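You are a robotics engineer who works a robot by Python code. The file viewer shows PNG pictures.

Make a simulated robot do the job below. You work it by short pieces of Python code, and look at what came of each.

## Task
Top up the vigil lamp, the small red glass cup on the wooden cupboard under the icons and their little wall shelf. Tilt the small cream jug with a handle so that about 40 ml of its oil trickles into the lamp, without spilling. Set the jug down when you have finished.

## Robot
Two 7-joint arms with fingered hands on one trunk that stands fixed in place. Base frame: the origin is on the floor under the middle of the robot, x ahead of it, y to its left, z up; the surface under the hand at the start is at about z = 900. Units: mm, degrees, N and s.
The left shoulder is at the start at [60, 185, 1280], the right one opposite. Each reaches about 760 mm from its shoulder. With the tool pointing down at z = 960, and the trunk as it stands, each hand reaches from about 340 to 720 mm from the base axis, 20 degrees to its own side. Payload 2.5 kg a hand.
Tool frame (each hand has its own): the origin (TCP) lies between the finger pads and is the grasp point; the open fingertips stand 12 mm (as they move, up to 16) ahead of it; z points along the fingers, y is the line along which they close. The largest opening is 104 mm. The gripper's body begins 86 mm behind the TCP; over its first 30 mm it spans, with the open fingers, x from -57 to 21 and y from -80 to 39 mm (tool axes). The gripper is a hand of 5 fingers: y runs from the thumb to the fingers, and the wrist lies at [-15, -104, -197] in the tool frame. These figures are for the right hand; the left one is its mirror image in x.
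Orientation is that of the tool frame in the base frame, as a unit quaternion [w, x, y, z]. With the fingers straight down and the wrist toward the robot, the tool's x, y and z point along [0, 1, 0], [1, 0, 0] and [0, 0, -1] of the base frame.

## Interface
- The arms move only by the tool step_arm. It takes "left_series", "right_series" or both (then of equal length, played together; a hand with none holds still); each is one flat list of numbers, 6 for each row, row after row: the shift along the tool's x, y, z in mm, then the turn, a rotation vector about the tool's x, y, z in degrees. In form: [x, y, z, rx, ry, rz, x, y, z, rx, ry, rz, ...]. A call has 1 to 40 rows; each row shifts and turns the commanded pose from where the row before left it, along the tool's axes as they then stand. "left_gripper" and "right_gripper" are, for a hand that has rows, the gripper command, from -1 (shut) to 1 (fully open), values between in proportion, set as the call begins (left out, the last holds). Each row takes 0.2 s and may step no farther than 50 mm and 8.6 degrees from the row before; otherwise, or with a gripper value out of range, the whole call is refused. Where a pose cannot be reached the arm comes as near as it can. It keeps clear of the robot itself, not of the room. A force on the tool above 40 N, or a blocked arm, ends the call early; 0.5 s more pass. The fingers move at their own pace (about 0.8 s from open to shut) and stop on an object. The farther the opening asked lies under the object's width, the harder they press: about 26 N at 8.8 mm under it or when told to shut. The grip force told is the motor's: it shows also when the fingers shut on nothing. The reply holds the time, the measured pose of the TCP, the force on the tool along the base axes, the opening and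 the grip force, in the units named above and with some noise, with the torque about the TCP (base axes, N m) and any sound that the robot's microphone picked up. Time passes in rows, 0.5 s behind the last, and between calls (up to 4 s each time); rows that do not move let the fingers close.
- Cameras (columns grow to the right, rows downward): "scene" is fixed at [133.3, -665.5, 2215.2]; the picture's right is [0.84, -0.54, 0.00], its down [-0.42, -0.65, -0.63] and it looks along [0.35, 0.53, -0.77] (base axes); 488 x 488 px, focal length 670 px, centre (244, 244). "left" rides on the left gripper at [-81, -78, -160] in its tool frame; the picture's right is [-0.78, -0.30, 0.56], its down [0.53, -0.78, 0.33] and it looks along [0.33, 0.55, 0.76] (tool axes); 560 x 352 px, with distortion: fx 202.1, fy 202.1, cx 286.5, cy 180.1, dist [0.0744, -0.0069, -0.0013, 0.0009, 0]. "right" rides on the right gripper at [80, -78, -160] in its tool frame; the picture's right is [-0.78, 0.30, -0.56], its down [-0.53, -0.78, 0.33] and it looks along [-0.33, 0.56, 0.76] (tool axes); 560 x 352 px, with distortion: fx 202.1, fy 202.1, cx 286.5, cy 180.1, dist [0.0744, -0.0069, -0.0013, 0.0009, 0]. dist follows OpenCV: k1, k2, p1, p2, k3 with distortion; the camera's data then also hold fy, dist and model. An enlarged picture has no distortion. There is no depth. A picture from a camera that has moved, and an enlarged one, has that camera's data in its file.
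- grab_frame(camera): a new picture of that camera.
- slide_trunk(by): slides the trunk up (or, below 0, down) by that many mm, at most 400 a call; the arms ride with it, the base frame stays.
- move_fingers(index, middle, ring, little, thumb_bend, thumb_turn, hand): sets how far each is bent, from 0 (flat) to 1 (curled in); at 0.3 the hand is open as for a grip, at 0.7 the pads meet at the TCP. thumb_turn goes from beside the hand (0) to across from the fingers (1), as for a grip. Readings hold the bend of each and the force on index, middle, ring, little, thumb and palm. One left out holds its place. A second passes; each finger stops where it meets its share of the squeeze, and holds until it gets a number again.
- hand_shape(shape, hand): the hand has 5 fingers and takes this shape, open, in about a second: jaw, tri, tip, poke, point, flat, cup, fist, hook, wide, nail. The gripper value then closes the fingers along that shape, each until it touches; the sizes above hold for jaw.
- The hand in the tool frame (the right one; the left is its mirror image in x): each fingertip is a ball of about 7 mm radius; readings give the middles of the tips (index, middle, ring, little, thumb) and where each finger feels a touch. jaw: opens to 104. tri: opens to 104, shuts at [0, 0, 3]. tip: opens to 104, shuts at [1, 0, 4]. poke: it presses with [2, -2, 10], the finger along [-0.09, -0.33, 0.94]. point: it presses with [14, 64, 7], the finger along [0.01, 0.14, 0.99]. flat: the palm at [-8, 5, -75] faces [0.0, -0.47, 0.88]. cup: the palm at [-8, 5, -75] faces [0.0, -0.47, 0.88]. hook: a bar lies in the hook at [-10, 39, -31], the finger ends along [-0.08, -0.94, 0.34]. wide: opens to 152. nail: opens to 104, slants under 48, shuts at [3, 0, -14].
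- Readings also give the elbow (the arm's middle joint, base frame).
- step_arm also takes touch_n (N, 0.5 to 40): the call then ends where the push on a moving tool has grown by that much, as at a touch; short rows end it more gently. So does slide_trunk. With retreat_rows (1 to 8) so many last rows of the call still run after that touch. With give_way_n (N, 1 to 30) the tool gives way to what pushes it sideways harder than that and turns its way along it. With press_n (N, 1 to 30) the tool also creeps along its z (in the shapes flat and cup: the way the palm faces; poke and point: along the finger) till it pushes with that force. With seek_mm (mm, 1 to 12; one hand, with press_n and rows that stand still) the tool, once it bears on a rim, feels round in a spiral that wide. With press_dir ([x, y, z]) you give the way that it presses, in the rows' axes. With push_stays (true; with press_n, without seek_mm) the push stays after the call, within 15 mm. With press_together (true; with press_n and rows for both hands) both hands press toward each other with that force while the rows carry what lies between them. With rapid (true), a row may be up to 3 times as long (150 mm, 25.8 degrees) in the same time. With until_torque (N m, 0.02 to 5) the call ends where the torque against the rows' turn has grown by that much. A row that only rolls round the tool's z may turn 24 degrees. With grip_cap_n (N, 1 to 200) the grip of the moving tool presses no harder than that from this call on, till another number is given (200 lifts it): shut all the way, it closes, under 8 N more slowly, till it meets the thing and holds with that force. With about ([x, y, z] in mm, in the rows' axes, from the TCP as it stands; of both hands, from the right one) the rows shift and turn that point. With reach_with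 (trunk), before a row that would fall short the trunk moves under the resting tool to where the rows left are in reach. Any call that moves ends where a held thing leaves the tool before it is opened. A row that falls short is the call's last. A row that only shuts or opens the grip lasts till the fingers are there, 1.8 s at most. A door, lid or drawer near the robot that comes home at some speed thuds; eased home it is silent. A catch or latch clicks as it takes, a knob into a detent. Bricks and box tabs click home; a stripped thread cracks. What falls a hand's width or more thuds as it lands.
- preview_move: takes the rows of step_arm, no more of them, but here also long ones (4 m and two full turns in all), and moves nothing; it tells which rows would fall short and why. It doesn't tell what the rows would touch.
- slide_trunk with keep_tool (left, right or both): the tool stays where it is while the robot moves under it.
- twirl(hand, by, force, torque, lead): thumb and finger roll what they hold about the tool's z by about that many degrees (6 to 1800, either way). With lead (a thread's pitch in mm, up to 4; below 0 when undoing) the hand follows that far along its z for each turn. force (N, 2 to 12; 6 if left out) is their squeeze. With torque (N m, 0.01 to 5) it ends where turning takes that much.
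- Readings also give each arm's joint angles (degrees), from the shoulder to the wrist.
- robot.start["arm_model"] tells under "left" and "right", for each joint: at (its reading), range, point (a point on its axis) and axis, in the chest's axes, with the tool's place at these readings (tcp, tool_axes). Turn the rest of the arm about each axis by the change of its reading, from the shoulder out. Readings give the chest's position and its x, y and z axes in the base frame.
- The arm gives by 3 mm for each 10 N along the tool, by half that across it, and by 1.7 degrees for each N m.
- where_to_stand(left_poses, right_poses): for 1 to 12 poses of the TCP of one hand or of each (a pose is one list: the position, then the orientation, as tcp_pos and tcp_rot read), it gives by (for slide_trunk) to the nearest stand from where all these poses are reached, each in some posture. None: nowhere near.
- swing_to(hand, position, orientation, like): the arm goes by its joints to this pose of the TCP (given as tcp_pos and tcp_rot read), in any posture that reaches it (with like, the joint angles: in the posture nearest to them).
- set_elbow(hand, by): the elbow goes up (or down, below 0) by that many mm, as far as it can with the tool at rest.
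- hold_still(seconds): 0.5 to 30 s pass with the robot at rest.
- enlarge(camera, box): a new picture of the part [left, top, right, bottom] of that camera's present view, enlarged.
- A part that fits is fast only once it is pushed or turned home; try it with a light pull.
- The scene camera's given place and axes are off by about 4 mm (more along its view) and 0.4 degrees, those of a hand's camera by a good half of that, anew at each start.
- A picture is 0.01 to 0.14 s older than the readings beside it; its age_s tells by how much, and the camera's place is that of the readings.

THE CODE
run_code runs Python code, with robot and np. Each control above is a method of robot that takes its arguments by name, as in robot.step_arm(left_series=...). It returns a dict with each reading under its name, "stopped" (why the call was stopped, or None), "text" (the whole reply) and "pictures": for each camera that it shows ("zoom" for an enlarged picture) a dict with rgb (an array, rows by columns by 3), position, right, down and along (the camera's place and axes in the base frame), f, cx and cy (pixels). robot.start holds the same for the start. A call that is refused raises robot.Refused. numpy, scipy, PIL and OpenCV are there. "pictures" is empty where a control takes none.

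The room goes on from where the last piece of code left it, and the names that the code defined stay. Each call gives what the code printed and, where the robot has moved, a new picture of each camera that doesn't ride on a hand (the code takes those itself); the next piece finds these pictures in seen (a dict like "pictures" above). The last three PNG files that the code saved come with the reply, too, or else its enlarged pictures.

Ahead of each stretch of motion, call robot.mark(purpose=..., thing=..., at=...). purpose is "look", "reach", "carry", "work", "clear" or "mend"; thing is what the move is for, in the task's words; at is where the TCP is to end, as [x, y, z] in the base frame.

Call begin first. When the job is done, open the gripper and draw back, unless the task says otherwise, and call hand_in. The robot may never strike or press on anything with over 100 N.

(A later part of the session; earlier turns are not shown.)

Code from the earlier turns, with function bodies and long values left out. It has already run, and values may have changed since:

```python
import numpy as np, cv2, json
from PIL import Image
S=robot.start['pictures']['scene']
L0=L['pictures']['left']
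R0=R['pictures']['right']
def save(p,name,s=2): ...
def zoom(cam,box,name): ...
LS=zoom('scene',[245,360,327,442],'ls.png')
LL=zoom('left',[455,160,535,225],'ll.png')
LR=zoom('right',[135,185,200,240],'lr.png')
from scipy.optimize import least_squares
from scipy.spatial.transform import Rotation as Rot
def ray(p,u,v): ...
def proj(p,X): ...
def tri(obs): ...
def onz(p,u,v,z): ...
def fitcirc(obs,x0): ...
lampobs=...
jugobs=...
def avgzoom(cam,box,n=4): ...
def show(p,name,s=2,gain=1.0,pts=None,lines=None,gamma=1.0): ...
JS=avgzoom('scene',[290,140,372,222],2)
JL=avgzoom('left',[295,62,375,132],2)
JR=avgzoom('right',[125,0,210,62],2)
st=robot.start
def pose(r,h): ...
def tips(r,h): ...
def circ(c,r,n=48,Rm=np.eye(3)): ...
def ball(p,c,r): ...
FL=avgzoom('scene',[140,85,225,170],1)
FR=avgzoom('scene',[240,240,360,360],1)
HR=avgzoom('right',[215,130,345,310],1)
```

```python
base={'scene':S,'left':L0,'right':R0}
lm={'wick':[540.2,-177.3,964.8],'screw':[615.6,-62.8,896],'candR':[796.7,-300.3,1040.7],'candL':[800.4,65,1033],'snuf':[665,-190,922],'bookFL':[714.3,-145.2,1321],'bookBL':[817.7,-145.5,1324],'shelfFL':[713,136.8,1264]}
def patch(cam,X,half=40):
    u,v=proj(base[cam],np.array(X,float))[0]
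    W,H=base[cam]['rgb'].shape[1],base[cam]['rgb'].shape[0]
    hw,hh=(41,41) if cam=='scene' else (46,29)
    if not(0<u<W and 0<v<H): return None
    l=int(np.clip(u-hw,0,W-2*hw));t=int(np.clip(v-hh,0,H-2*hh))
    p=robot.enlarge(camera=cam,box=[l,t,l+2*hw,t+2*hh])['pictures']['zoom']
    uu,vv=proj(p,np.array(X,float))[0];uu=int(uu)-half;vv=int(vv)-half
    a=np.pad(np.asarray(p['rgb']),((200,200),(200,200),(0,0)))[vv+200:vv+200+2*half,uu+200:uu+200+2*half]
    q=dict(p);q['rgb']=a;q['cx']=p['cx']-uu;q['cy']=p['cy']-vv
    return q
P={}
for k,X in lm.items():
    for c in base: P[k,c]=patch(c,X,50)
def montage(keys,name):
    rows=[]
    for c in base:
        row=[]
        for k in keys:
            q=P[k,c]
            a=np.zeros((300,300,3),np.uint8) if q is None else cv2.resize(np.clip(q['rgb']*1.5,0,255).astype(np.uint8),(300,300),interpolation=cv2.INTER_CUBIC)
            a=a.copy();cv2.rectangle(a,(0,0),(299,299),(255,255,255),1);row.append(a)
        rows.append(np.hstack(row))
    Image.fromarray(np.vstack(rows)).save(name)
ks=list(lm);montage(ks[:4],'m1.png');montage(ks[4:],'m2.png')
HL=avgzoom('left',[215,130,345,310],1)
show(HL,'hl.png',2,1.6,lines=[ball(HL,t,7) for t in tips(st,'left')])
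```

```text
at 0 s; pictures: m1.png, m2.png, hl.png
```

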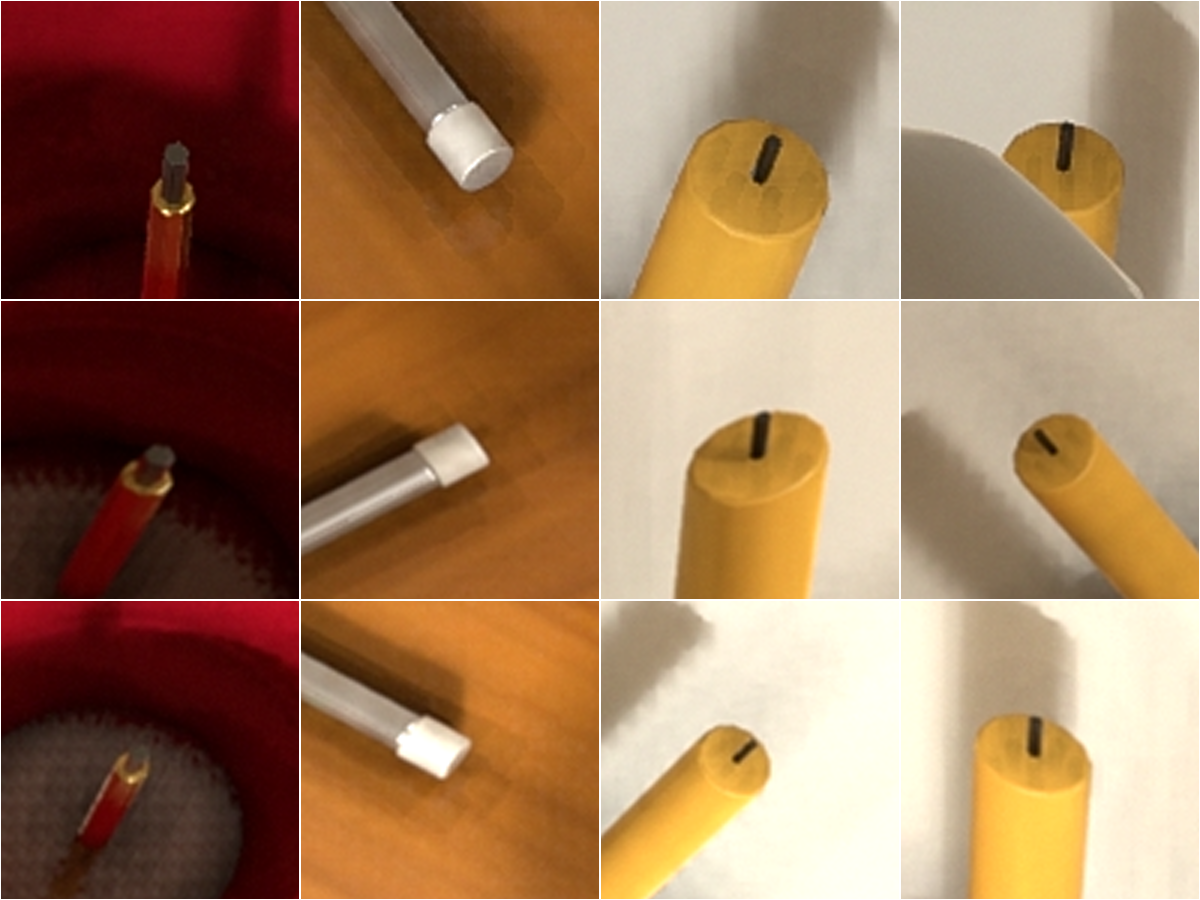

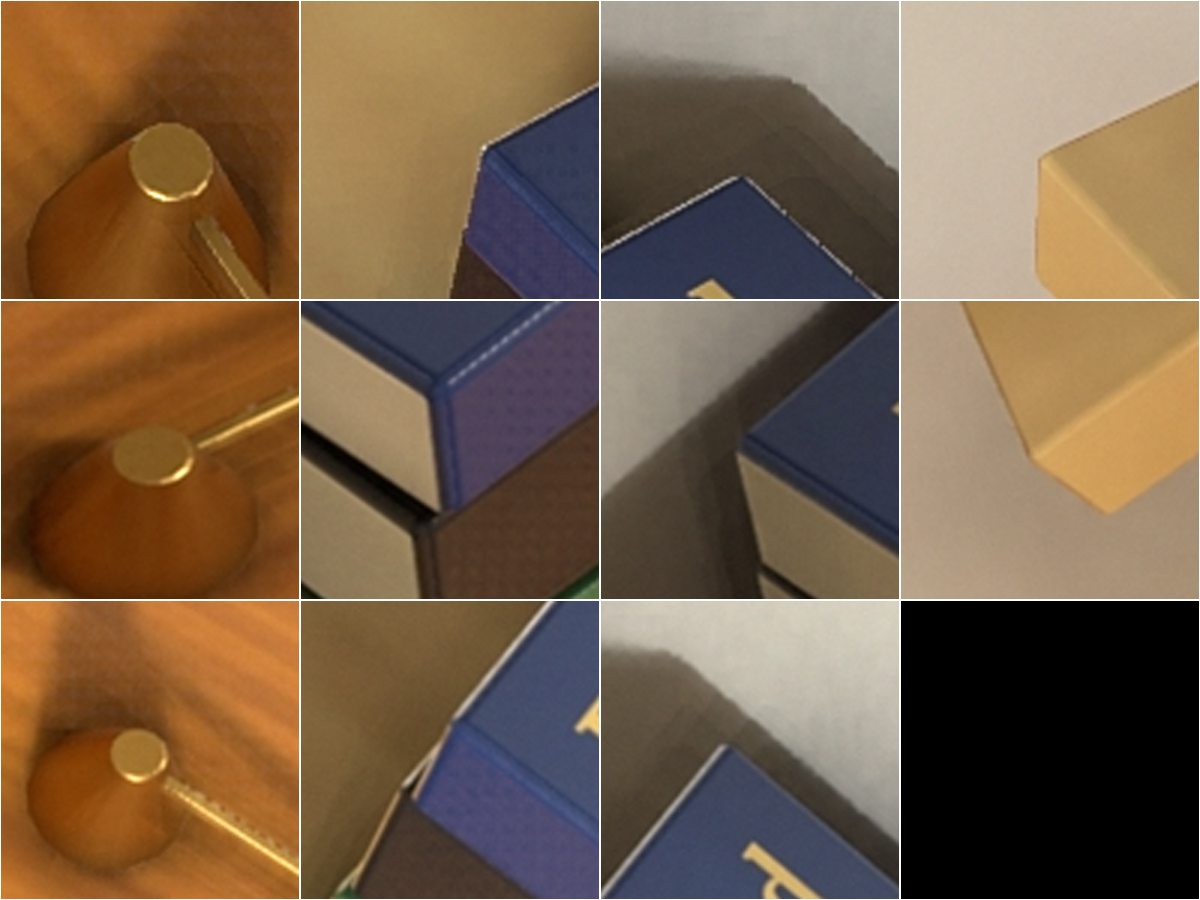

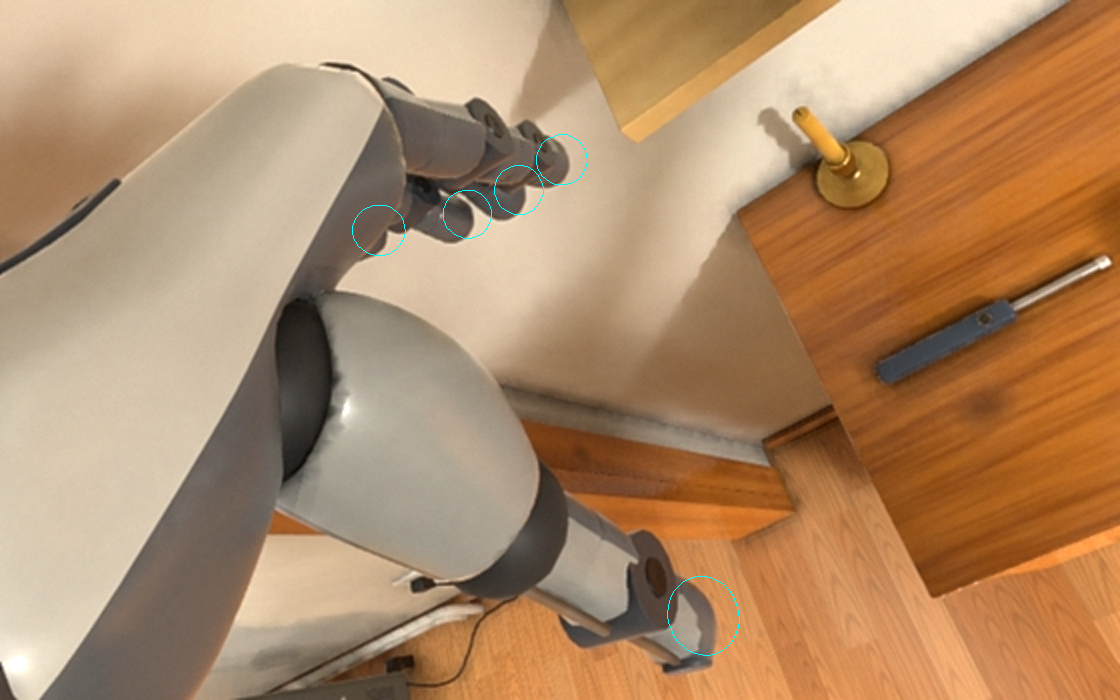

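```python
def mp(k,c,x,y): 
    return (c,P[k,c],((x%300)+.5)/3-.5,((y%300)+.5)/3-.5)
cams=['scene','left','right']
raw={'wick':[(174,197),(148,477),(131,770)],'screw':[(487,170),(476,444),(458,759)],'candR':[(761,179),(758,456),(737,760)],'candL':[(1064,167),(1053,452),(1034,753)],
'snuf':[(171,161),(153,454),(139,755)],'bookFL':[(485,149),(437,388),(455,718)],'bookBL':[(741,177),(740,438),(724,745)],'shelfFL':[(1043,158),(1032,458)]}
OB={k:[mp(k,c,*xy) for c,xy in zip(cams,v)] for k,v in raw.items()}
tl,tr=tips(st,'left'),tips(st,'right')
h=lambda a:(a+.5)/2-.5
known=[('scene',FL,h(118),h(808),tl[4]),('scene',FL,h(858),h(530),tl[0]),('scene',FR,h(108),h(680),tr[4]),('scene',FR,h(863),h(452),tr[3]),
('right',HR,h(606),h(152),tr[0]),('right',HR,h(651),h(184),tr[1]),('right',HR,h(703),h(207),tr[2]),('right',HR,h(459),h(600),tr[4]),
('left',HL,h(543),h(163),tl[0]),('left',HL,h(499),h(195),tl[1]),('left',HL,h(448),h(219),tl[2]),('left',HL,h(680),h(622),tl[4])]
def cor(p,x):
    # offset x (3 mm, 3 deg) in the camera's own axes
    B=np.c_[p['right'],p['down'],p['along']];u,_,vt=np.linalg.svd(B);B=u@vt
    q=dict(p);q['position']=np.array(p['position'])+B@x[:3]
    B2=B@Rot.from_rotvec(np.radians(x[3:])).as_matrix()
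    q['right'],q['down'],q['along']=B2.T;return q
def perp(p,u,v,X):
    o,d=ray(p,u,v);return np.cross(X-o,d)
def res(x):
    C={c:x[6*i:6*i+6] for i,c in enumerate(cams)};r=[]
    r+=list(C['scene']/[4,4,7,.4,.4,.4]);r+=list(C['left']/[2.3,2.3,3,.3,.3,.3]);r+=list(C['right']/[2.3,2.3,3,.3,.3,.3])
    for i,k in enumerate(OB):
        X=x[18+3*i:21+3*i]
        for c,p,u,v in OB[k]: r+=list(perp(cor(p,C[c]),u,v,X)/0.35)
    for c,p,u,v,X in known: r+=list(perp(cor(p,C[c]),u,v,X)/1.0)
    ks=list(OB);i1=ks.index('bookFL');i2=ks.index('bookBL')
    r.append((x[18+3*i1+2]-x[18+3*i2+2])/0.5)
    return np.array(r)
x0=np.r_[np.zeros(18),np.concatenate([lm[k] for k in OB])]
s=least_squares(res,x0);CC={c:s.x[6*i:6*i+6] for i,c in enumerate(cams)}
cov=np.linalg.inv(s.jac.T@s.jac);sd=np.sqrt(np.diag(cov))
print(CC,'cost',s.cost,np.abs(s.fun[18:]).max())
for i,k in enumerate(OB):print(k,s.x[18+3*i:21+3*i],sd[18+3*i:21+3*i])
cS=lambda p:cor(p,CC['scene']);cL=lambda p:cor(p,CC['left']);cR=lambda p:cor(p,CC['right'])
print('lamp rim',fitcirc([(cS(LS),lampobs[0][1]),(cL(LL),lampobs[1][1]),(cR(LR),lampobs[2][1])],[540,-170,960,35]))
H2=lambda l:[(h(a),h(b)) for a,b in l]
jr=[(cS(JS),H2([(206,316),(400,182),(620,335),(430,469),(260,224),(560,232),(260,415),(560,430)])),
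(cL(JL),H2([(285,340),(380,420),(520,112),(616,190),(400,155),(315,243),(500,375),(585,280)])),
(cR(JR),H2([(743,150),(630,233),(480,192),(350,113),(700,52),(700,220)]))]
print('jug rim',fitcirc(jr,[740,0,1358,31]))
oil=[(cS(JS),H2([(263,398),(310,370),(380,358),(450,368),(500,392),(541,427)])),
(cL(JL),H2([(393,405),(410,360),(460,305),(520,272),(584,260)])),
(cR(JR),H2([(367,103),(430,110),(500,137),(560,173),(612,216)]))]
print('oil',fitcirc(oil,[740,0,1320,27]))
```

```text
{'scene': array([-2.1 , -3.72, -0.32, -0.05, -0.14, -0.01]), 'left': array([ 4.8 , -1.6 ,  0.5 , -0.08, -0.01,  0.08]), 'right': array([ 2.23,  0.95, -0.47, -0.02, -0.04, -0.02])} cost 9.984890216719847 0.9848407794976879
wick [ 536.2  -177.76  964.17] [1.58 1.08 3.33]
screw [609.8  -67.98 909.61] [1.93 1.23 4.05]
candR [ 790.12 -299.54 1045.24] [2.36 1.33 3.2 ]
candL [ 789.88   60.1  1045.42] [2.63 1.51 3.8 ]
snuf [ 659.88 -189.95  930.2 ] [2.06 1.22 3.82]
bookFL [ 709.83 -146.19 1329.94] [1.35 0.65 1.55]
bookBL [ 808.15 -145.02 1329.87] [1.74 0.78 1.62]
shelfFL [ 699.82  129.65 1279.02] [1.86 1.36 2.38]
lamp rim (array([ 536.25, -177.74,  970.41,   37.78]), array([-0.06, -0.11, -0.15, -0.22, -0.23,  0.26,  0.48, -0.36,  0.35, -0.96,  0.24,  0.08,  0.39,  0.32, -0.21, -0.34, -0.23, -0.34,  0.1 ,  0.64,
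       -0.09,  0.9 ,  0.06, -0.54]))
jug rim (array([ 731.81,   -1.86, 1364.34,   31.27]), array([ 0.27,  0.2 ,  0.16, -0.26, -0.12,  0.27,  0.13, -0.68, -0.26, -0.01, -0.29,  0.3 , -0.3 , -0.38, -0.11, -0.78,  0.65,  0.2 , -0.07,  0.56,
        0.3 ,  0.22]))
oil (array([ 731.82,   -2.01, 1331.65,   26.01]), array([-0.03,  0.22,  0.2 ,  0.15, -0.17,  0.07, -0.28,  0.17, -0.1 , -0.46,  0.12, -0.32,  0.04, -0.04,  0.02,  0.41]))
at 0 s; pictures: none, as the robot has not moved
```

```python
JC=np.array([731.8,-1.9])
def axisdist(p,u,v,c):
    o,d=ray(p,u,v);t=-(o[:2]-c)@d[:2]/(d[:2]@d[:2]);X=o+t*d;return np.linalg.norm(X[:2]-c),X[2]
for nm,p,l in [('S',cS(JS),[(215,400),(205,490),(193,585),(182,670),(584,455),(573,550),(562,630),(553,710)]),('L',cL(JL),[(360,441),(400,498),(450,572),(485,622),(633,245),(670,308),(710,380),(745,440)]),('R',cR(JR),[(263,68),(256,180),(247,320),(239,430),(700,268),(683,380),(665,490),(646,590)])]:
    print(nm,np.array([axisdist(p,*q,JC) for q in H2(l)]).round(1).tolist())
# handle: centre line points in scene and right views -> find azimuth
def onplane(p,u,v,az):
    n=np.array([-np.sin(np.radians(az)),np.cos(np.radians(az)),0]);o,d=ray(p,u,v)
    t=(np.r_[JC,0]-o)@n/(d@n);X=o+t*d;return np.array([np.hypot(*(X[:2]-JC)),X[2]])
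for az in (-30,-35,-40,-45,-50):
    print(az,'S',[onplane(cS(JS),*q,az) for q in H2([(610,420),(795,505),(750,645),(565,660)])],'R',[onplane(cR(JR),*q,az) for q in H2([(740,208),(903,315),(845,475),(668,480)])],'L',[onplane(cL(JL),*q,az) for q in H2([(600,62)])])
LS=avgzoom('scene',[242,358,324,440],2)
LL=avgzoom('left',[455,165,535,220],2)
LR=avgzoom('right',[135,188,200,236],2)
show(LS,'ls.png',2,1.8,gamma=.7);show(LL,'ll.png',2,1.8,gamma=.7);show(LR,'lr.png',2,1.6,gamma=.7)
```

```text
S [[28.8, 1344.5], [29.0, 1324.8], [29.4, 1303.4], [29.8, 1283.8], [28.5, 1341.8], [29.1, 1321.0], [29.2, 1303.0], [29.7, 1284.6]]
L [[28.5, 1345.1], [28.9, 1327.3], [29.7, 1302.6], [30.1, 1284.4], [28.6, 1343.7], [29.2, 1326.0], [29.7, 1304.5], [30.3, 1285.0]]
R [[27.9, 1346.0], [28.2, 1328.3], [28.6, 1304.1], [29.1, 1283.3], [29.1, 1346.2], [29.8, 1326.1], [30.4, 1304.6], [30.6, 1283.1]]
-30 S [array([  32.65, 1342.22]), array([  64.09, 1321.9 ]), array([  60.93, 1290.3 ]), array([  31.37, 1288.42])] R [array([  40.38, 1342.  ]), array([  74.03, 1324.19]), array([  71.28, 1289.7 ]), array([  37.65, 1288.16])] L [array([ 105.07, 1302.64])]
-35 S [array([  32.06, 1345.03]), array([  62.75, 1327.53]), array([  59.67, 1295.84]), array([  30.81, 1291.29])] R [array([  38.11, 1344.94]), array([  69.3 , 1329.84]), array([  66.77, 1295.73]), array([  35.55, 1291.39])] L [array([  85.43, 1319.63])]
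-40 S [array([  31.73, 1347.76]), array([  61.92, 1332.96]), array([  58.9 , 1301.19]), array([  30.5 , 1294.07])] R [array([  36.33, 1347.58]), array([  65.61, 1334.86]), array([  63.25, 1301.09]), array([  33.92, 1294.29])] L [array([  72.45, 1331.33])]
-45 S [array([  31.65, 1350.45]), array([  61.57, 1338.29]), array([  58.59, 1306.44]), array([  30.42, 1296.82])] R [array([  34.97, 1350.01]), array([  62.74, 1339.39]), array([  60.52, 1305.94]), array([  32.67, 1296.96])] L [array([  63.31, 1340.01])]
-50 S [array([  31.8 , 1353.15]), array([  61.7 , 1343.61]), array([  58.72, 1311.68]), array([  30.58, 1299.58])] R [array([  33.96, 1352.28]), array([  60.56, 1343.58]), array([  58.44, 1310.42]), array([  31.74, 1299.46])] L [array([  56.6 , 1346.79])]
at 0 s; pictures: ls.png, ll.png, lr.png
```

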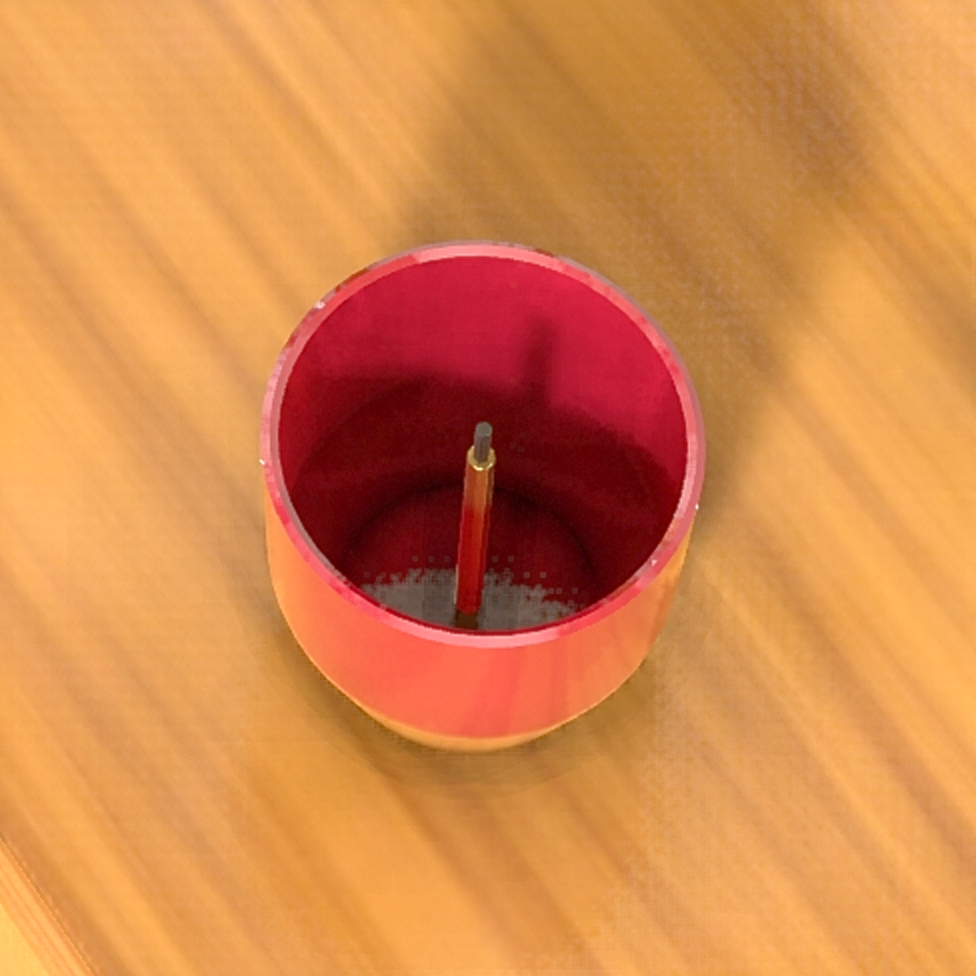

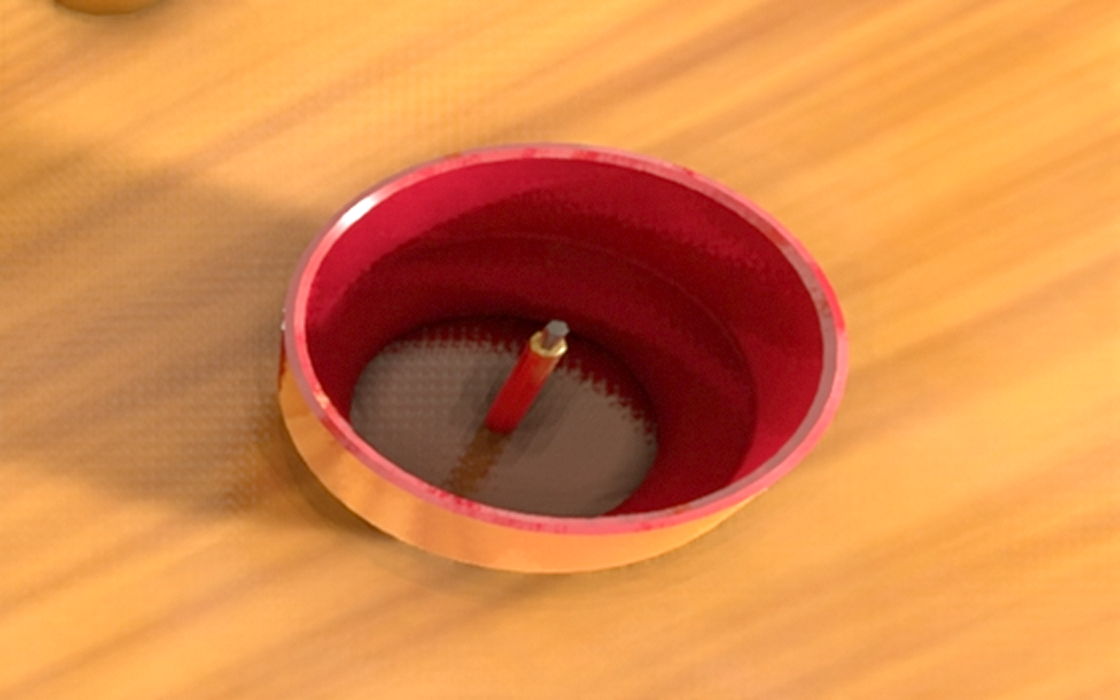

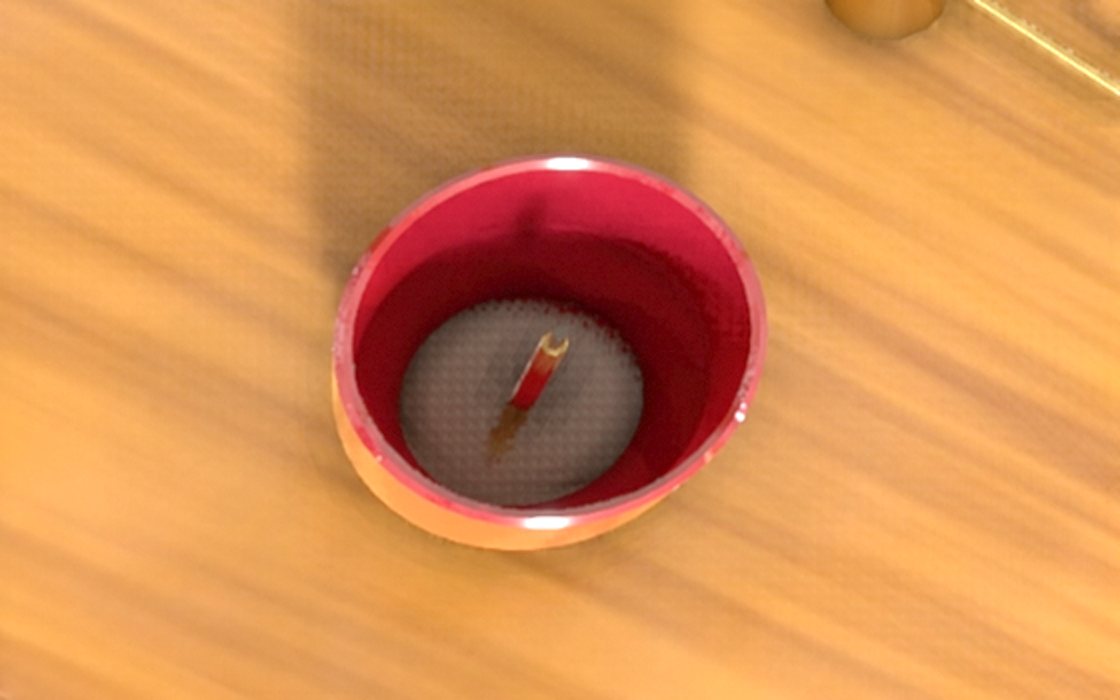

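```python
LC=np.array([536.2,-177.8])
print('disc',fitcirc([(cS(LS),H2([(345,560),(385,508),(470,483),(550,510),(595,570)])),(cL(LL),H2([(350,410),(380,345),(470,315),(570,335),(640,390),(660,445),(635,495)])),(cR(LR),H2([(400,405),(430,335),(520,298),(610,328),(644,395),(620,460),(560,500),(430,472)]))],[536,-178,915,23]))
print('kink',fitcirc([(cS(LS),H2([(300,470),(350,410),(420,378)])),(cL(LL),H2([(430,240),(540,232),(650,265),(720,325),(755,400),(750,450)]))],[536,-178,940,33]))
print('inner rim',fitcirc([(cS(LS),H2([(278,440),(480,256),(688,450),(490,631)])),(cL(LL),H2([(305,320),(560,158),(824,350),(560,515)])),(cR(LR),H2([(354,345),(565,170),(750,320),(545,510)]))],[536,-178,970,35]))
print('wick foot',tri([(cS(LS),h(466),h(608)),(cL(LL),h(500),h(423)),(cR(LR),h(520),h(403))]))
print([axisdist(cS(LS),*q,LC) for q in H2([(266,520),(275,590),(692,540),(672,600)])])
# cupboard corners
print('back L',tri([(cR(R0),h(220),h(175)),(cL(HL),h(738),h(213))]))
print('back R',tri([(cR(HR),h(486),h(211)),(cL(L0),h(1003),h(151))]))
for z in (900,903):
    print(z,'front L',onz(cL(HL),h(931),h(597),z),'front R',onz(cR(HR),h(327),h(565),z),'scene FL',onz(cS(S),h(327),h(623),z))
print('wardrobe?',[onz(cS(S),h(850),h(935),z) for z in (1000,1300,1600)])
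print('wall shelf right front',onz(cS(S),h(884),h(698),1279))
print('icon corner',[ (lambda o,d:o+d*(815-o[0])/d[0])(*ray(cS(S),h(a),h(b))) for a,b in [(722,92),(760,135),(958,285)]])
WS=avgzoom('scene',[380,300,488,488],1);show(WS,'ws.png',2,1.3)
WR=avgzoom('right',[280,0,560,352],1);show(WR,'wr.png',2,1.3)
```

```text
disc (array([ 536.38, -177.7 ,  907.9 ,   22.97]), array([ 0.21,  0.21,  0.14,  0.4 ,  0.48, -0.21,  0.68,  0.07, -0.88, -0.63,  0.45,  0.55, -0.35,  0.05, -0.54, -0.68,  0.15,  0.39,  0.27, -0.76]))
kink (array([ 536.91, -177.48,  928.87,   33.7 ]), array([ 0.02,  0.08, -0.09, -0.2 ,  0.25,  0.25, -0.4 , -0.04,  0.13]))
inner rim (array([ 536.37, -177.72,  970.56,   34.7 ]), array([ 0.43,  0.17,  0.05,  0.24,  0.17, -0.13,  0.14, -0.22, -0.25, -0.21, -0.01, -0.38]))
wick foot (array([ 535.95, -177.78,  907.01]), array([0.23, 0.52, 0.35]))
[(np.float64(36.373947913419556), np.float64(936.1585603210938)), (np.float64(34.196530687452956), np.float64(908.8187487387368)), (np.float64(37.321746480007505), np.float64(946.7394991002177)), (np.float64(35.325108496114474), np.float64(922.4842007868908))]
back L (array([822.  , 175.89, 902.92]), array([0.05, 0.05]))
back R (array([ 819.79, -412.48,  909.67]), array([1.83, 1.83]))
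900 front L [447.15 178.57 900.  ] front R [ 446.91 -420.39  900.  ] scene FL [446.76 178.   900.  ]
903 front L [447.05 177.88 903.  ] front R [ 446.63 -419.48  903.  ] scene FL [446.04 176.09 903.  ]
wardrobe? [array([ 663.48, -450.9 , 1000.  ]), array([ 532.8 , -502.93, 1300.  ]), array([ 402.12, -554.97, 1600.  ])]
wall shelf right front [ 697.24 -369.8  1279.  ]
icon corner [array([ 815.  ,   39.35, 1565.76]), array([ 815.  ,  -11.85, 1554.27]), array([ 815.  , -232.  , 1557.92])]
at 0 s; pictures: ws.png, wr.png
```

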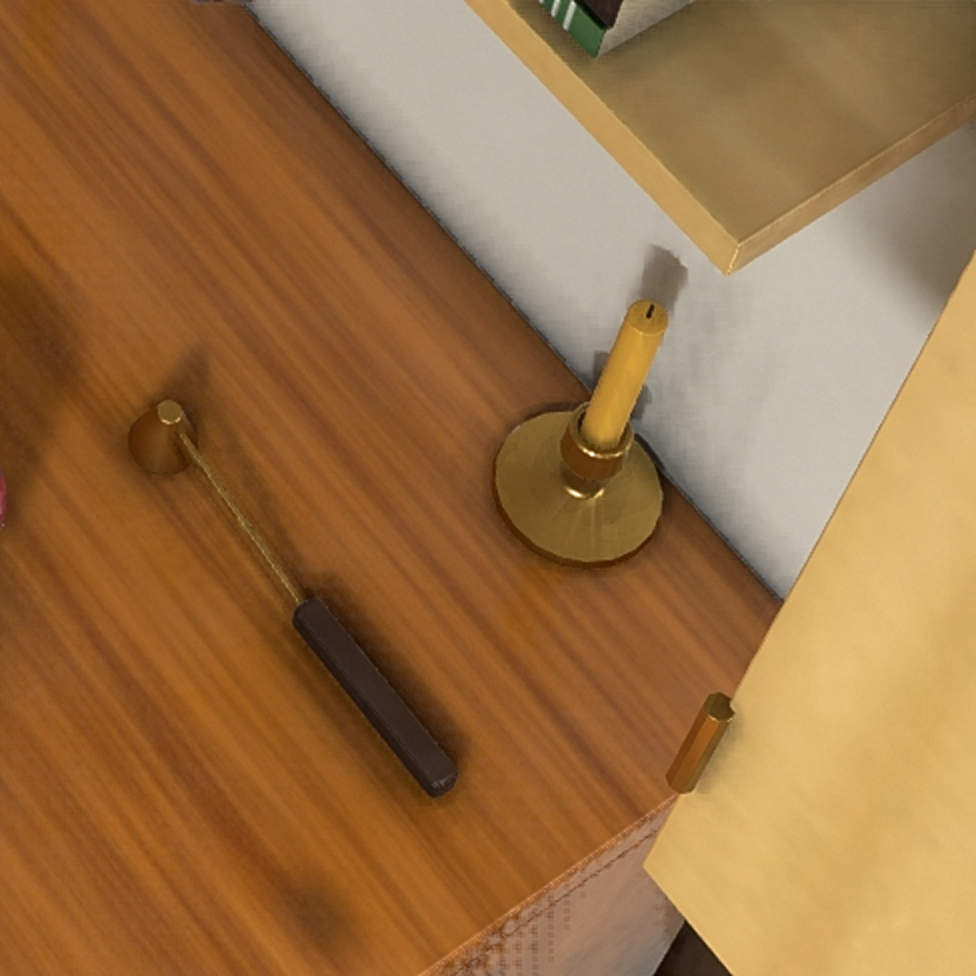

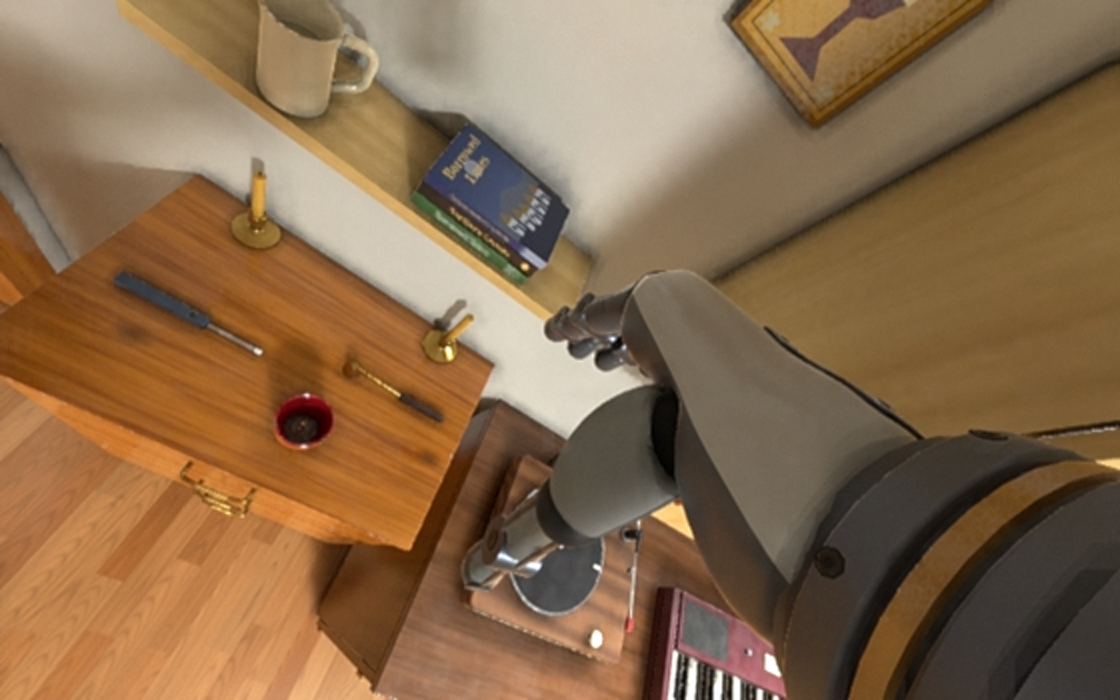

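```python
# jug interior model (z from jug bottom)
ZS=1279.0
def jug_pts(floor=4.0,dr=0.0):
    zs=np.arange(floor+.125,85.3,.25)
    ri=np.interp(zs,[0,4,66.5,85.3],[27.3,27.25,25.65,28.5])+dr
    return zs,ri
def vol_tilt(th,floor=4.0,dr=0.0,head=0.0):
    zs,ri=jug_pts(floor,dr);t=np.radians(th)
    # liquid where z cos - x sin < H cos - R sin + head
    x0=((zs-85.3)*np.cos(t)+ri[-1]*np.sin(t)-head)/np.sin(t)
    u=np.clip(x0/ri,-1,1);A=ri**2*(np.arccos(u)-u*np.sqrt(1-u*u))
    return A.sum()*.25/1000
zs,ri=jug_pts();V0=(np.pi*ri**2)[zs<1331.65-ZS].sum()*.25/1000
print('V0',V0,[(t,round(V0-vol_tilt(t),1)) for t in range(44,68,2)])
def Rgrasp(hand,a,p):
    a,p=np.radians([a,p]);z=np.array([np.cos(a)*np.cos(p),np.sin(a)*np.cos(p),-np.sin(p)])
    y=np.array([-np.sin(a),np.cos(a),0])*(1 if hand=='left' else -1)
    return np.c_[np.cross(y,z),y,z]
def quat(Rm):
    q=Rot.from_matrix(Rm).as_quat();return [q[3],q[0],q[1],q[2]]
def Rz(d):return Rot.from_rotvec([0,0,np.radians(d)]).as_matrix()
def Rtilt(az,th):
    d=np.array([np.cos(np.radians(az)),np.sin(np.radians(az)),0]);return Rot.from_rotvec(np.cross([0,0,1],d)*np.radians(th)).as_matrix()
def plist(p,Rm):return [float(v) for v in p]+[float(v) for v in quat(Rm)]
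G=np.r_[JC,1329]
def pourpose(hand,a,p,th,lipz=1015,off=0):
    az=a+(-90+off if hand=='left' else 90-off);d=np.array([np.cos(np.radians(az)),np.sin(np.radians(az)),0])
    T=Rtilt(az,th);lip=np.r_[LC,lipz]-12*d
    return lip-T@(31.3*d+[0,0,35.3]),T@Rgrasp(hand,a,p)
for hand,As,Ap in [('left',(-30,-45,-60),(-20,-40,-60)),('right',(5,14),(10,30,50))]:
    for p in (0,20):
        for a in As:
            print(hand,'grasp',a,p,robot.where_to_stand(**{hand+'_poses':[plist(G,Rgrasp(hand,a,p))]})['text'][:150])
        for a in Ap:
            print(hand,'pour',a,p,robot.where_to_stand(**{hand+'_poses':[plist(*pourpose(hand,a,p,t)) for t in (0,45,65)]})['text'][:150])
```

```text
V0 108.5965050065739 [(44, np.float64(-10.9)), (46, np.float64(-6.5)), (48, np.float64(-1.9)), (50, np.float64(3.2)), (52, np.float64(8.8)), (54, np.float64(14.9)), (56, np.float64(21.7)), (58, np.float64(29.0)), (60, np.float64(36.4)), (62, np.float64(43.7)), (64, np.float64(50.8)), (66, np.float64(57.7))]
left grasp -30 0 by: 0.0
left grasp -45 0 by: 0.0
left grasp -60 0 by: 0.0
left pour -20 0 by: -300.0
left pour -40 0 by: -300.0
left pour -60 0 by: -300.0
left grasp -30 20 by: 100.0
left grasp -45 20 by: 100.0
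left grasp -60 20 by: 100.0
left pour -20 20 by: -300.0
left pour -40 20 by: -200.0
left pour -60 20 by: -300.0
right grasp 5 0 by: None
right grasp 14 0 by: None
right pour 10 0 by: -200.0
right pour 30 0 by: -100.0
right pour 50 0 by: -200.0
right grasp 5 20 by: None
right grasp 14 20 by: None
right pour 10 20 by: 0.0
right pour 30 20 by: -100.0
right pour 50 20 by: -100.0
at 0 s; pictures: scene
```

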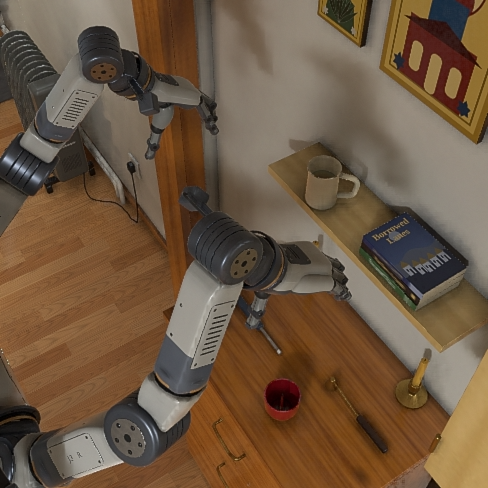

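```python
AM=st['arm_model']['left'];AT=np.array(AM['at']);RG=np.array(AM['range']);PT=np.array(AM['point']);AX=np.array(AM['axis']);AX/=np.linalg.norm(AX,axis=1)[:,None]
TA=np.array(AM['tool_axes']).T;u_,_,v_=np.linalg.svd(TA);TA=u_@v_
def fk(q,chest=np.array([0,0,1279.1])):
    Rm=np.eye(3);t=np.zeros(3);pts=[]
    for i in range(7):
        pts.append(Rm@PT[i]+t+chest)
        Ri=Rot.from_rotvec(AX[i]*np.radians(q[i]-AT[i])).as_matrix()
        t=t+Rm@(PT[i]-Ri@PT[i]);Rm=Rm@Ri
    return Rm@np.array(AM['tcp'])+t+chest,Rm@TA,np.array(pts)
def ik(p,Rm,q0,cz=1279.1,w=0.02):
    ch=np.array([0,0,cz]);mid=RG.mean(1);half=(RG[:,1]-RG[:,0])/2
    def f(q):
        a,b,_=fk(q,ch);return np.r_[a-p,Rot.from_matrix(b.T@Rm).as_rotvec()*300,w*(q-q0),1.0*((q-mid)/half)**5]
    s=least_squares(f,np.clip(q0,RG[:,0]+.1,RG[:,1]-.1),bounds=(RG[:,0],RG[:,1]));return s.x,np.linalg.norm(s.fun[:6])
def interp(p0,R0_,p1,R1,n):
    rv=Rot.from_matrix(R0_.T@R1).as_rotvec()
    return [(p0+(p1-p0)*k/n,R0_@Rot.from_rotvec(rv*k/n).as_matrix()) for k in range(1,n+1)]
p0,Rl0=pose(st,'left')
G=np.r_[JC,1335]
for a,p in [(-35,12),(-45,12),(-55,12),(-45,5),(-45,18)]:
    Rg=Rgrasp('left',a,p);q=np.array(st['left_joint angles'])
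    for pp,RR in interp(p0,Rl0,G-90*Rg[:,2],Rg,8)+[(G,Rg)]: q,e=ik(pp,RR,q)
    print('grasp',a,p,q.round(0),round(e,1),'elbow',fk(q)[2][3].round(0),'wrist',fk(q)[2][5].round(0),'rot',np.degrees(Rot.from_matrix(Rl0.T@Rg).magnitude()).round(0))
    for ap in (-30,-45):
      for dz in (-280,):
        qq=q.copy();pp,RR=pourpose('left',ap,p,0,1060)
        for a_,b_ in interp(G,Rg,pp-[0,0,dz],RR,4): qq,e=ik(a_,b_,qq)
        print('    up',ap,dz,qq.round(0),round(e,1),'elbow',fk(qq,np.array([0,0,1279+dz]))[2][3].round(0))
        for th in (20,45,64):
            qq,e=ik(*pourpose('left',ap,p,th),qq,1279+dz)
        P_=fk(qq,np.array([0,0,1279+dz]))[2]
        print('    64',ap,dz,qq.round(0),round(e,1),'elbow',P_[3].round(0),'wrist',P_[5].round(0))
```

```text
grasp -35 12 [ 87.   5. -62.  57.   8. -58. 140.] 0.0 elbow [ 331.  191. 1273.] wrist [ 511.   25. 1361.] rot 93.0
    up -30 -280 [  75.  -14.  -64.   83.  -14. -100.  147.] 0.0 elbow [311. 102. 941.]
    64 -30 -280 [ 78.   1. -88.  87. -40. -84. 120.] 0.0 elbow [324. 168. 943.] wrist [360. -90. 945.]
    up -45 -280 [ 72.  -5. -60.  91.  -6. -85. 141.] 0.0 elbow [317. 144. 926.]
    64 -45 -280 [ 74.   8. -82.  89. -45. -63. 128.] 0.0 elbow [321. 204. 929.] wrist [389. -48. 945.]
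grasp -45 12 [ 85.   9. -57.  58.  17. -48. 128.] 0.0 elbow [ 329.  213. 1265.] wrist [ 519.   63. 1361.] rot 88.0
    up -30 -280 [  74.  -14.  -63.   83.  -15. -100.  147.] 0.0 elbow [310. 101. 939.]
    64 -30 -280 [ 77.   1. -87.  87. -41. -84. 120.] 0.0 elbow [324. 168. 941.] wrist [360. -90. 945.]
    up -45 -280 [ 72.  -5. -59.  91.  -7. -85. 140.] 0.0 elbow [317. 142. 924.]
    64 -45 -280 [ 74.   8. -82.  89. -45. -63. 128.] 0.0 elbow [320. 203. 927.] wrist [389. -48. 945.]
grasp -55 12 [ 84.  12. -54.  55.  33. -38. 110.] 0.0 elbow [ 327.  224. 1263.] wrist [ 534.   99. 1361.] rot 84.0
    up -30 -280 [ 74. -15. -63.  83. -16. -99. 146.] 0.0 elbow [309. 100. 936.]
    64 -30 -280 [ 77.   1. -87.  87. -41. -84. 120.] 0.0 elbow [323. 168. 939.] wrist [360. -90. 945.]
    up -45 -280 [ 71.  -6. -59.  91.  -7. -84. 139.] 0.0 elbow [315. 140. 921.]
    64 -45 -280 [ 73.   8. -81.  89. -45. -62. 128.] 0.0 elbow [320. 203. 925.] wrist [389. -48. 945.]
grasp -45 5 [ 78.   8. -49.  61.   6. -44. 132.] 0.0 elbow [ 326.  207. 1234.] wrist [ 518.   64. 1337.] rot 94.0
    up -30 -280 [ 67. -15. -61.  84. -28. -94. 147.] 0.0 elbow [298.  97. 906.]
    64 -30 -280 [ 72.   4. -83.  89. -49. -74. 124.] 0.0 elbow [318. 184. 917.] wrist [370. -70. 935.]
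    up -45 -280 [ 63.  -8. -56.  92. -19. -78. 140.] 0.0 elbow [301. 133. 888.]
    64 -45 -280 [ 66.   9. -73.  87. -56. -50. 133.] 0.0 elbow [309. 209. 896.] wrist [403. -31. 935.]
grasp -45 18 [ 90.   9. -63.  55.  27. -50. 124.] 0.0 elbow [ 329.  210. 1290.] wrist [ 522.   60. 1382.] rot 83.0
    up -30 -280 [  83.  -13.  -67.   80.   -2. -103.  148.] 0.0 elbow [318. 106. 973.]
    64 -30 -280 [ 83.  -3. -92.  85. -32. -92. 119.] 0.0 elbow [327. 151. 967.] wrist [ 355. -108.  954.]
    up -45 -280 [ 80.  -4. -64.  88.   5. -88. 141.] 0.0 elbow [325. 149. 960.]
    64 -45 -280 [ 81.   6. -89.  89. -36. -73. 126.] 0.0 elbow [327. 192. 958.] wrist [379. -63. 954.]
at 0 s; pictures: none, as the robot has not moved
```

```python
def rows_from(p,Rm,path):
    out=[]
    for p1,R1 in path:
        out+=list(Rm.T@(p1-p))+list(np.degrees(Rot.from_matrix(Rm.T@R1).as_rotvec()));p,Rm=p1,R1
    return [float(v) for v in out]
def ease(n):
    s=np.arange(1,n+1)/n;return s*s*(3-2*s)
def bez(P_,s):
    P_=[np.array(x,float) for x in P_]
    while len(P_)>1:P_=[a+(b-a)*s for a,b in zip(P_[:-1],P_[1:])]
    return P_[0]
def slerp(Ra,Rb,s):return Ra@Rot.from_rotvec(Rot.from_matrix(Ra.T@Rb).as_rotvec()*s).as_matrix()
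Rg=Rgrasp('left',-45,12);G=np.r_[JC,1335.]
pre=G-75*Rg[:,2]
cmd=[p0.copy(),Rl0.copy()]
n=18
path=[(bez([p0,p0+[45,10,-25],pre-55*Rg[:,2],pre],s),slerp(Rl0,Rg,s)) for s in ease(n)]
rows=rows_from(*cmd,path);A=np.array(rows).reshape(-1,6)
print(np.linalg.norm(A[:,:3],axis=1).max(),np.linalg.norm(A[:,3:],axis=1).max(),pre)
pv=robot.preview_move(left_series=rows+rows_from(pre,Rg,[(G,Rg),(G+[0,0,15],Rg),(pourpose('left',-45,12,0,1060)[0]+[0,0,300],Rg)]))
print(pv['text'])
q=np.array(st['left_joint angles'])
for pp,RR in path[1::2]:
    q,e=ik(pp,RR,q);print(pp.round(0),q.round(0),round(e,1),fk(q)[2][5].round(0))
```

```text
21.622408596158866 7.316980369856315 [ 679.93   49.97 1350.59]
every row is in reach
left fingertips at the last pose, as now bent (base frame): [[611.0, -110.0, 1329.0], [610.0, -107.0, 1313.0], [605.0, -101.0, 1297.0], [587.0, -88.0, 1286.0], [526.0, -191.0, 1324.0]]
[ 504.   98. 1466.] [ 129.   10.  -60.   40.   68. -109.   30.] 0.0 [ 395.  119. 1660.]
[ 519.   99. 1456.] [ 127.   16.  -65.   49.   74. -103.   40.] 0.0 [ 399.  136. 1642.]
[ 543.   99. 1440.] [122.  24. -66.  60.  76. -94.  53.] 0.0 [ 406.  155. 1608.]
[ 575.   95. 1417.] [115.  30. -66.  71.  73. -83.  68.] 0.0 [ 419.  167. 1560.]
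[ 609.   87. 1392.] [106.  34. -66.  78.  65. -72.  85.] 0.0 [ 434.  168. 1504.]
[ 640.   75. 1371.] [ 98.  34. -65.  82.  52. -63. 102.] 0.0 [ 448.  157. 1451.]
[ 663.   63. 1358.] [ 91.  31. -63.  83.  39. -58. 118.] 0.0 [ 459.  139. 1410.]
[ 676.   54. 1352.] [ 86.  28. -61.  83.  28. -57. 128.] 0.0 [ 465.  122. 1385.]
[ 680.   50. 1351.] [ 83.  26. -58.  82.  23. -57. 131.] 0.0 [ 467.  115. 1377.]
at 0 s; pictures: scene
```

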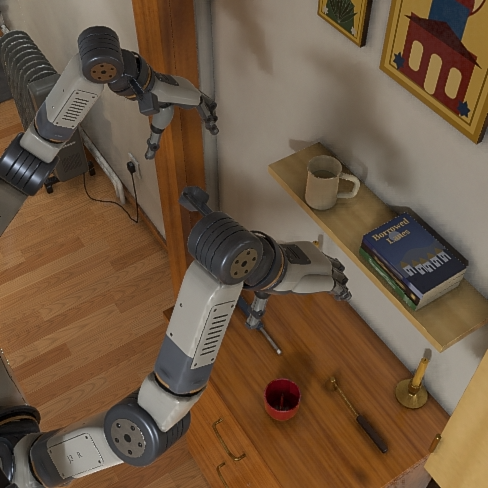

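```python
def brief(r):
    print('t',r['t'],'stopped',r['stopped'])
    for k in ['left_tcp_pos','left_tcp_rot','left_wrist_force','left_moment','left_width','left_grip_force','left_finger forces','left_fingertips','left_joint angles','left_elbow','chest position','right_tcp_pos']:
        if k in r: print(' ',k,r[k])
    p_,R_=pose(r,'left');print('  err',(p_-cmd[0]).round(1),np.degrees(Rot.from_matrix(R_@cmd[1].T).as_rotvec()).round(2))
    for l in r['text'].split('\n'):
        if any(w in l.lower() for w in ('sound','mean','short','heard','touch')):print('  >',l)
def go(path,**kw):
    r=robot.step_arm(left_series=rows_from(*cmd,path),**kw)
    cmd[0],cmd[1]=path[-1][0].copy(),path[-1][1].copy();brief(r);return r
robot.mark(purpose='reach',thing='small cream jug',at=[float(v) for v in G])
r=go(path)
r1=r
L1=robot.grab_frame(camera='left')['pictures']['left']
save(L1,'l1.png')
print(proj(cL(L1),[[*JC,1364],[*JC,1279]]))
```

```text
t 3.9 stopped None
  left_tcp_pos [680.2, 48.3, 1349.8]
  left_tcp_rot [0.579, 0.297, 0.719, -0.243]
  left_wrist_force [-0.7, -0.2, 0.3]
  left_moment [-0.01, 0.01, 0.01]
  left_width 103.8
  left_grip_force 0.1
  left_finger forces [0.0, 0.1, 0.0, 0.0, 0.0, 0.1]
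  left_fingertips [[-5.6, 57.9, 3.2], [10.8, 58.8, 4.1], [27.5, 59.8, 0.6], [43.4, 56.7, -19.7], [-0.5, -59.1, 1.6]]
  left_joint angles [76.3, 20.8, -46.1, 82.5, 18.8, -60.2, 121.9]
  left_elbow [312.4, 270.8, 1233.3]
  chest position [1.1, -0.7, 1281.0]
  right_tcp_pos [455.4, -273.5, 1486.6]
  err [ 0.3 -1.7 -0.8] [-0.09  0.35 -0.14]
[[337.37 218.31]
 [289.57 249.28]]
at 4 s; pictures: scene, l1.png
```

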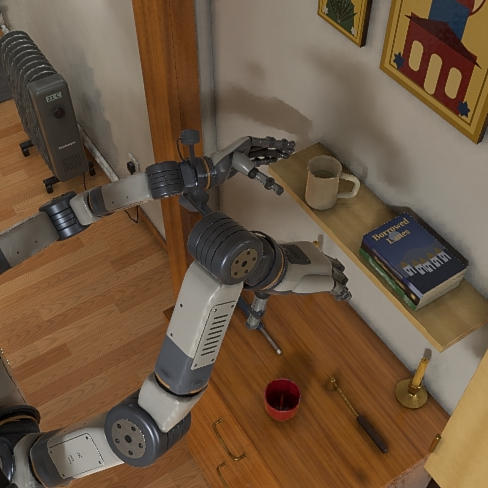

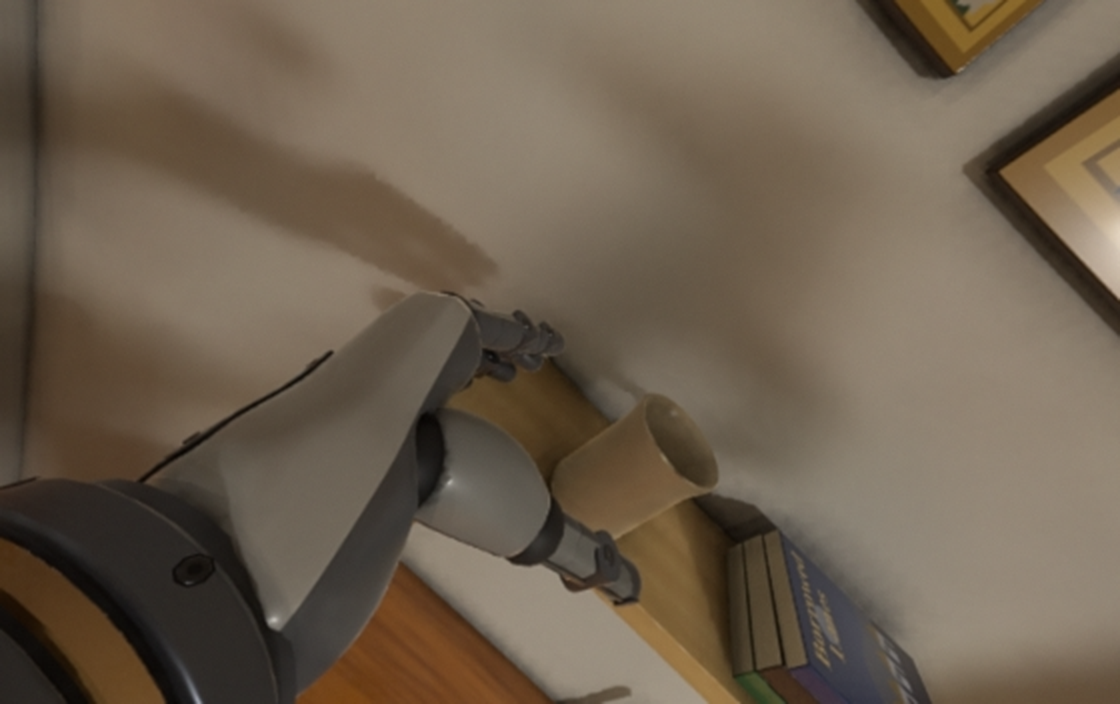

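```python
def jugrings(c,Rj=np.eye(3)):
    return [circ(c+Rj@[0,0,z],r_,64,Rj) for z,r_ in [(0,29.5),(4,30.1),(66.5,28.5),(85.3,31.27)]]
JB=np.r_[JC,ZS]
Z1=avgzoom('left',[265,185,375,285],2)
show(Z1,'z1.png',2,1.9,lines=[proj(cL(Z1),c) for c in jugrings(JB)])
Z2=avgzoom('scene',[240,115,370,245],1)
show(Z2,'z2.png',2,1.5,lines=[ball(cS(Z2),t,7) for t in tips(r1,'left')]+[proj(cS(Z2),c) for c in jugrings(JB)[::3]])
Z3=avgzoom('right',[60,0,220,100],1)
show(Z3,'z3.png',2,1.5,lines=[ball(cR(Z3),t,7) for t in tips(r1,'left')]+[proj(cR(Z3),c) for c in jugrings(JB)[::3]])
```

```text
at 4 s; pictures: z1.png, z2.png, z3.png
```

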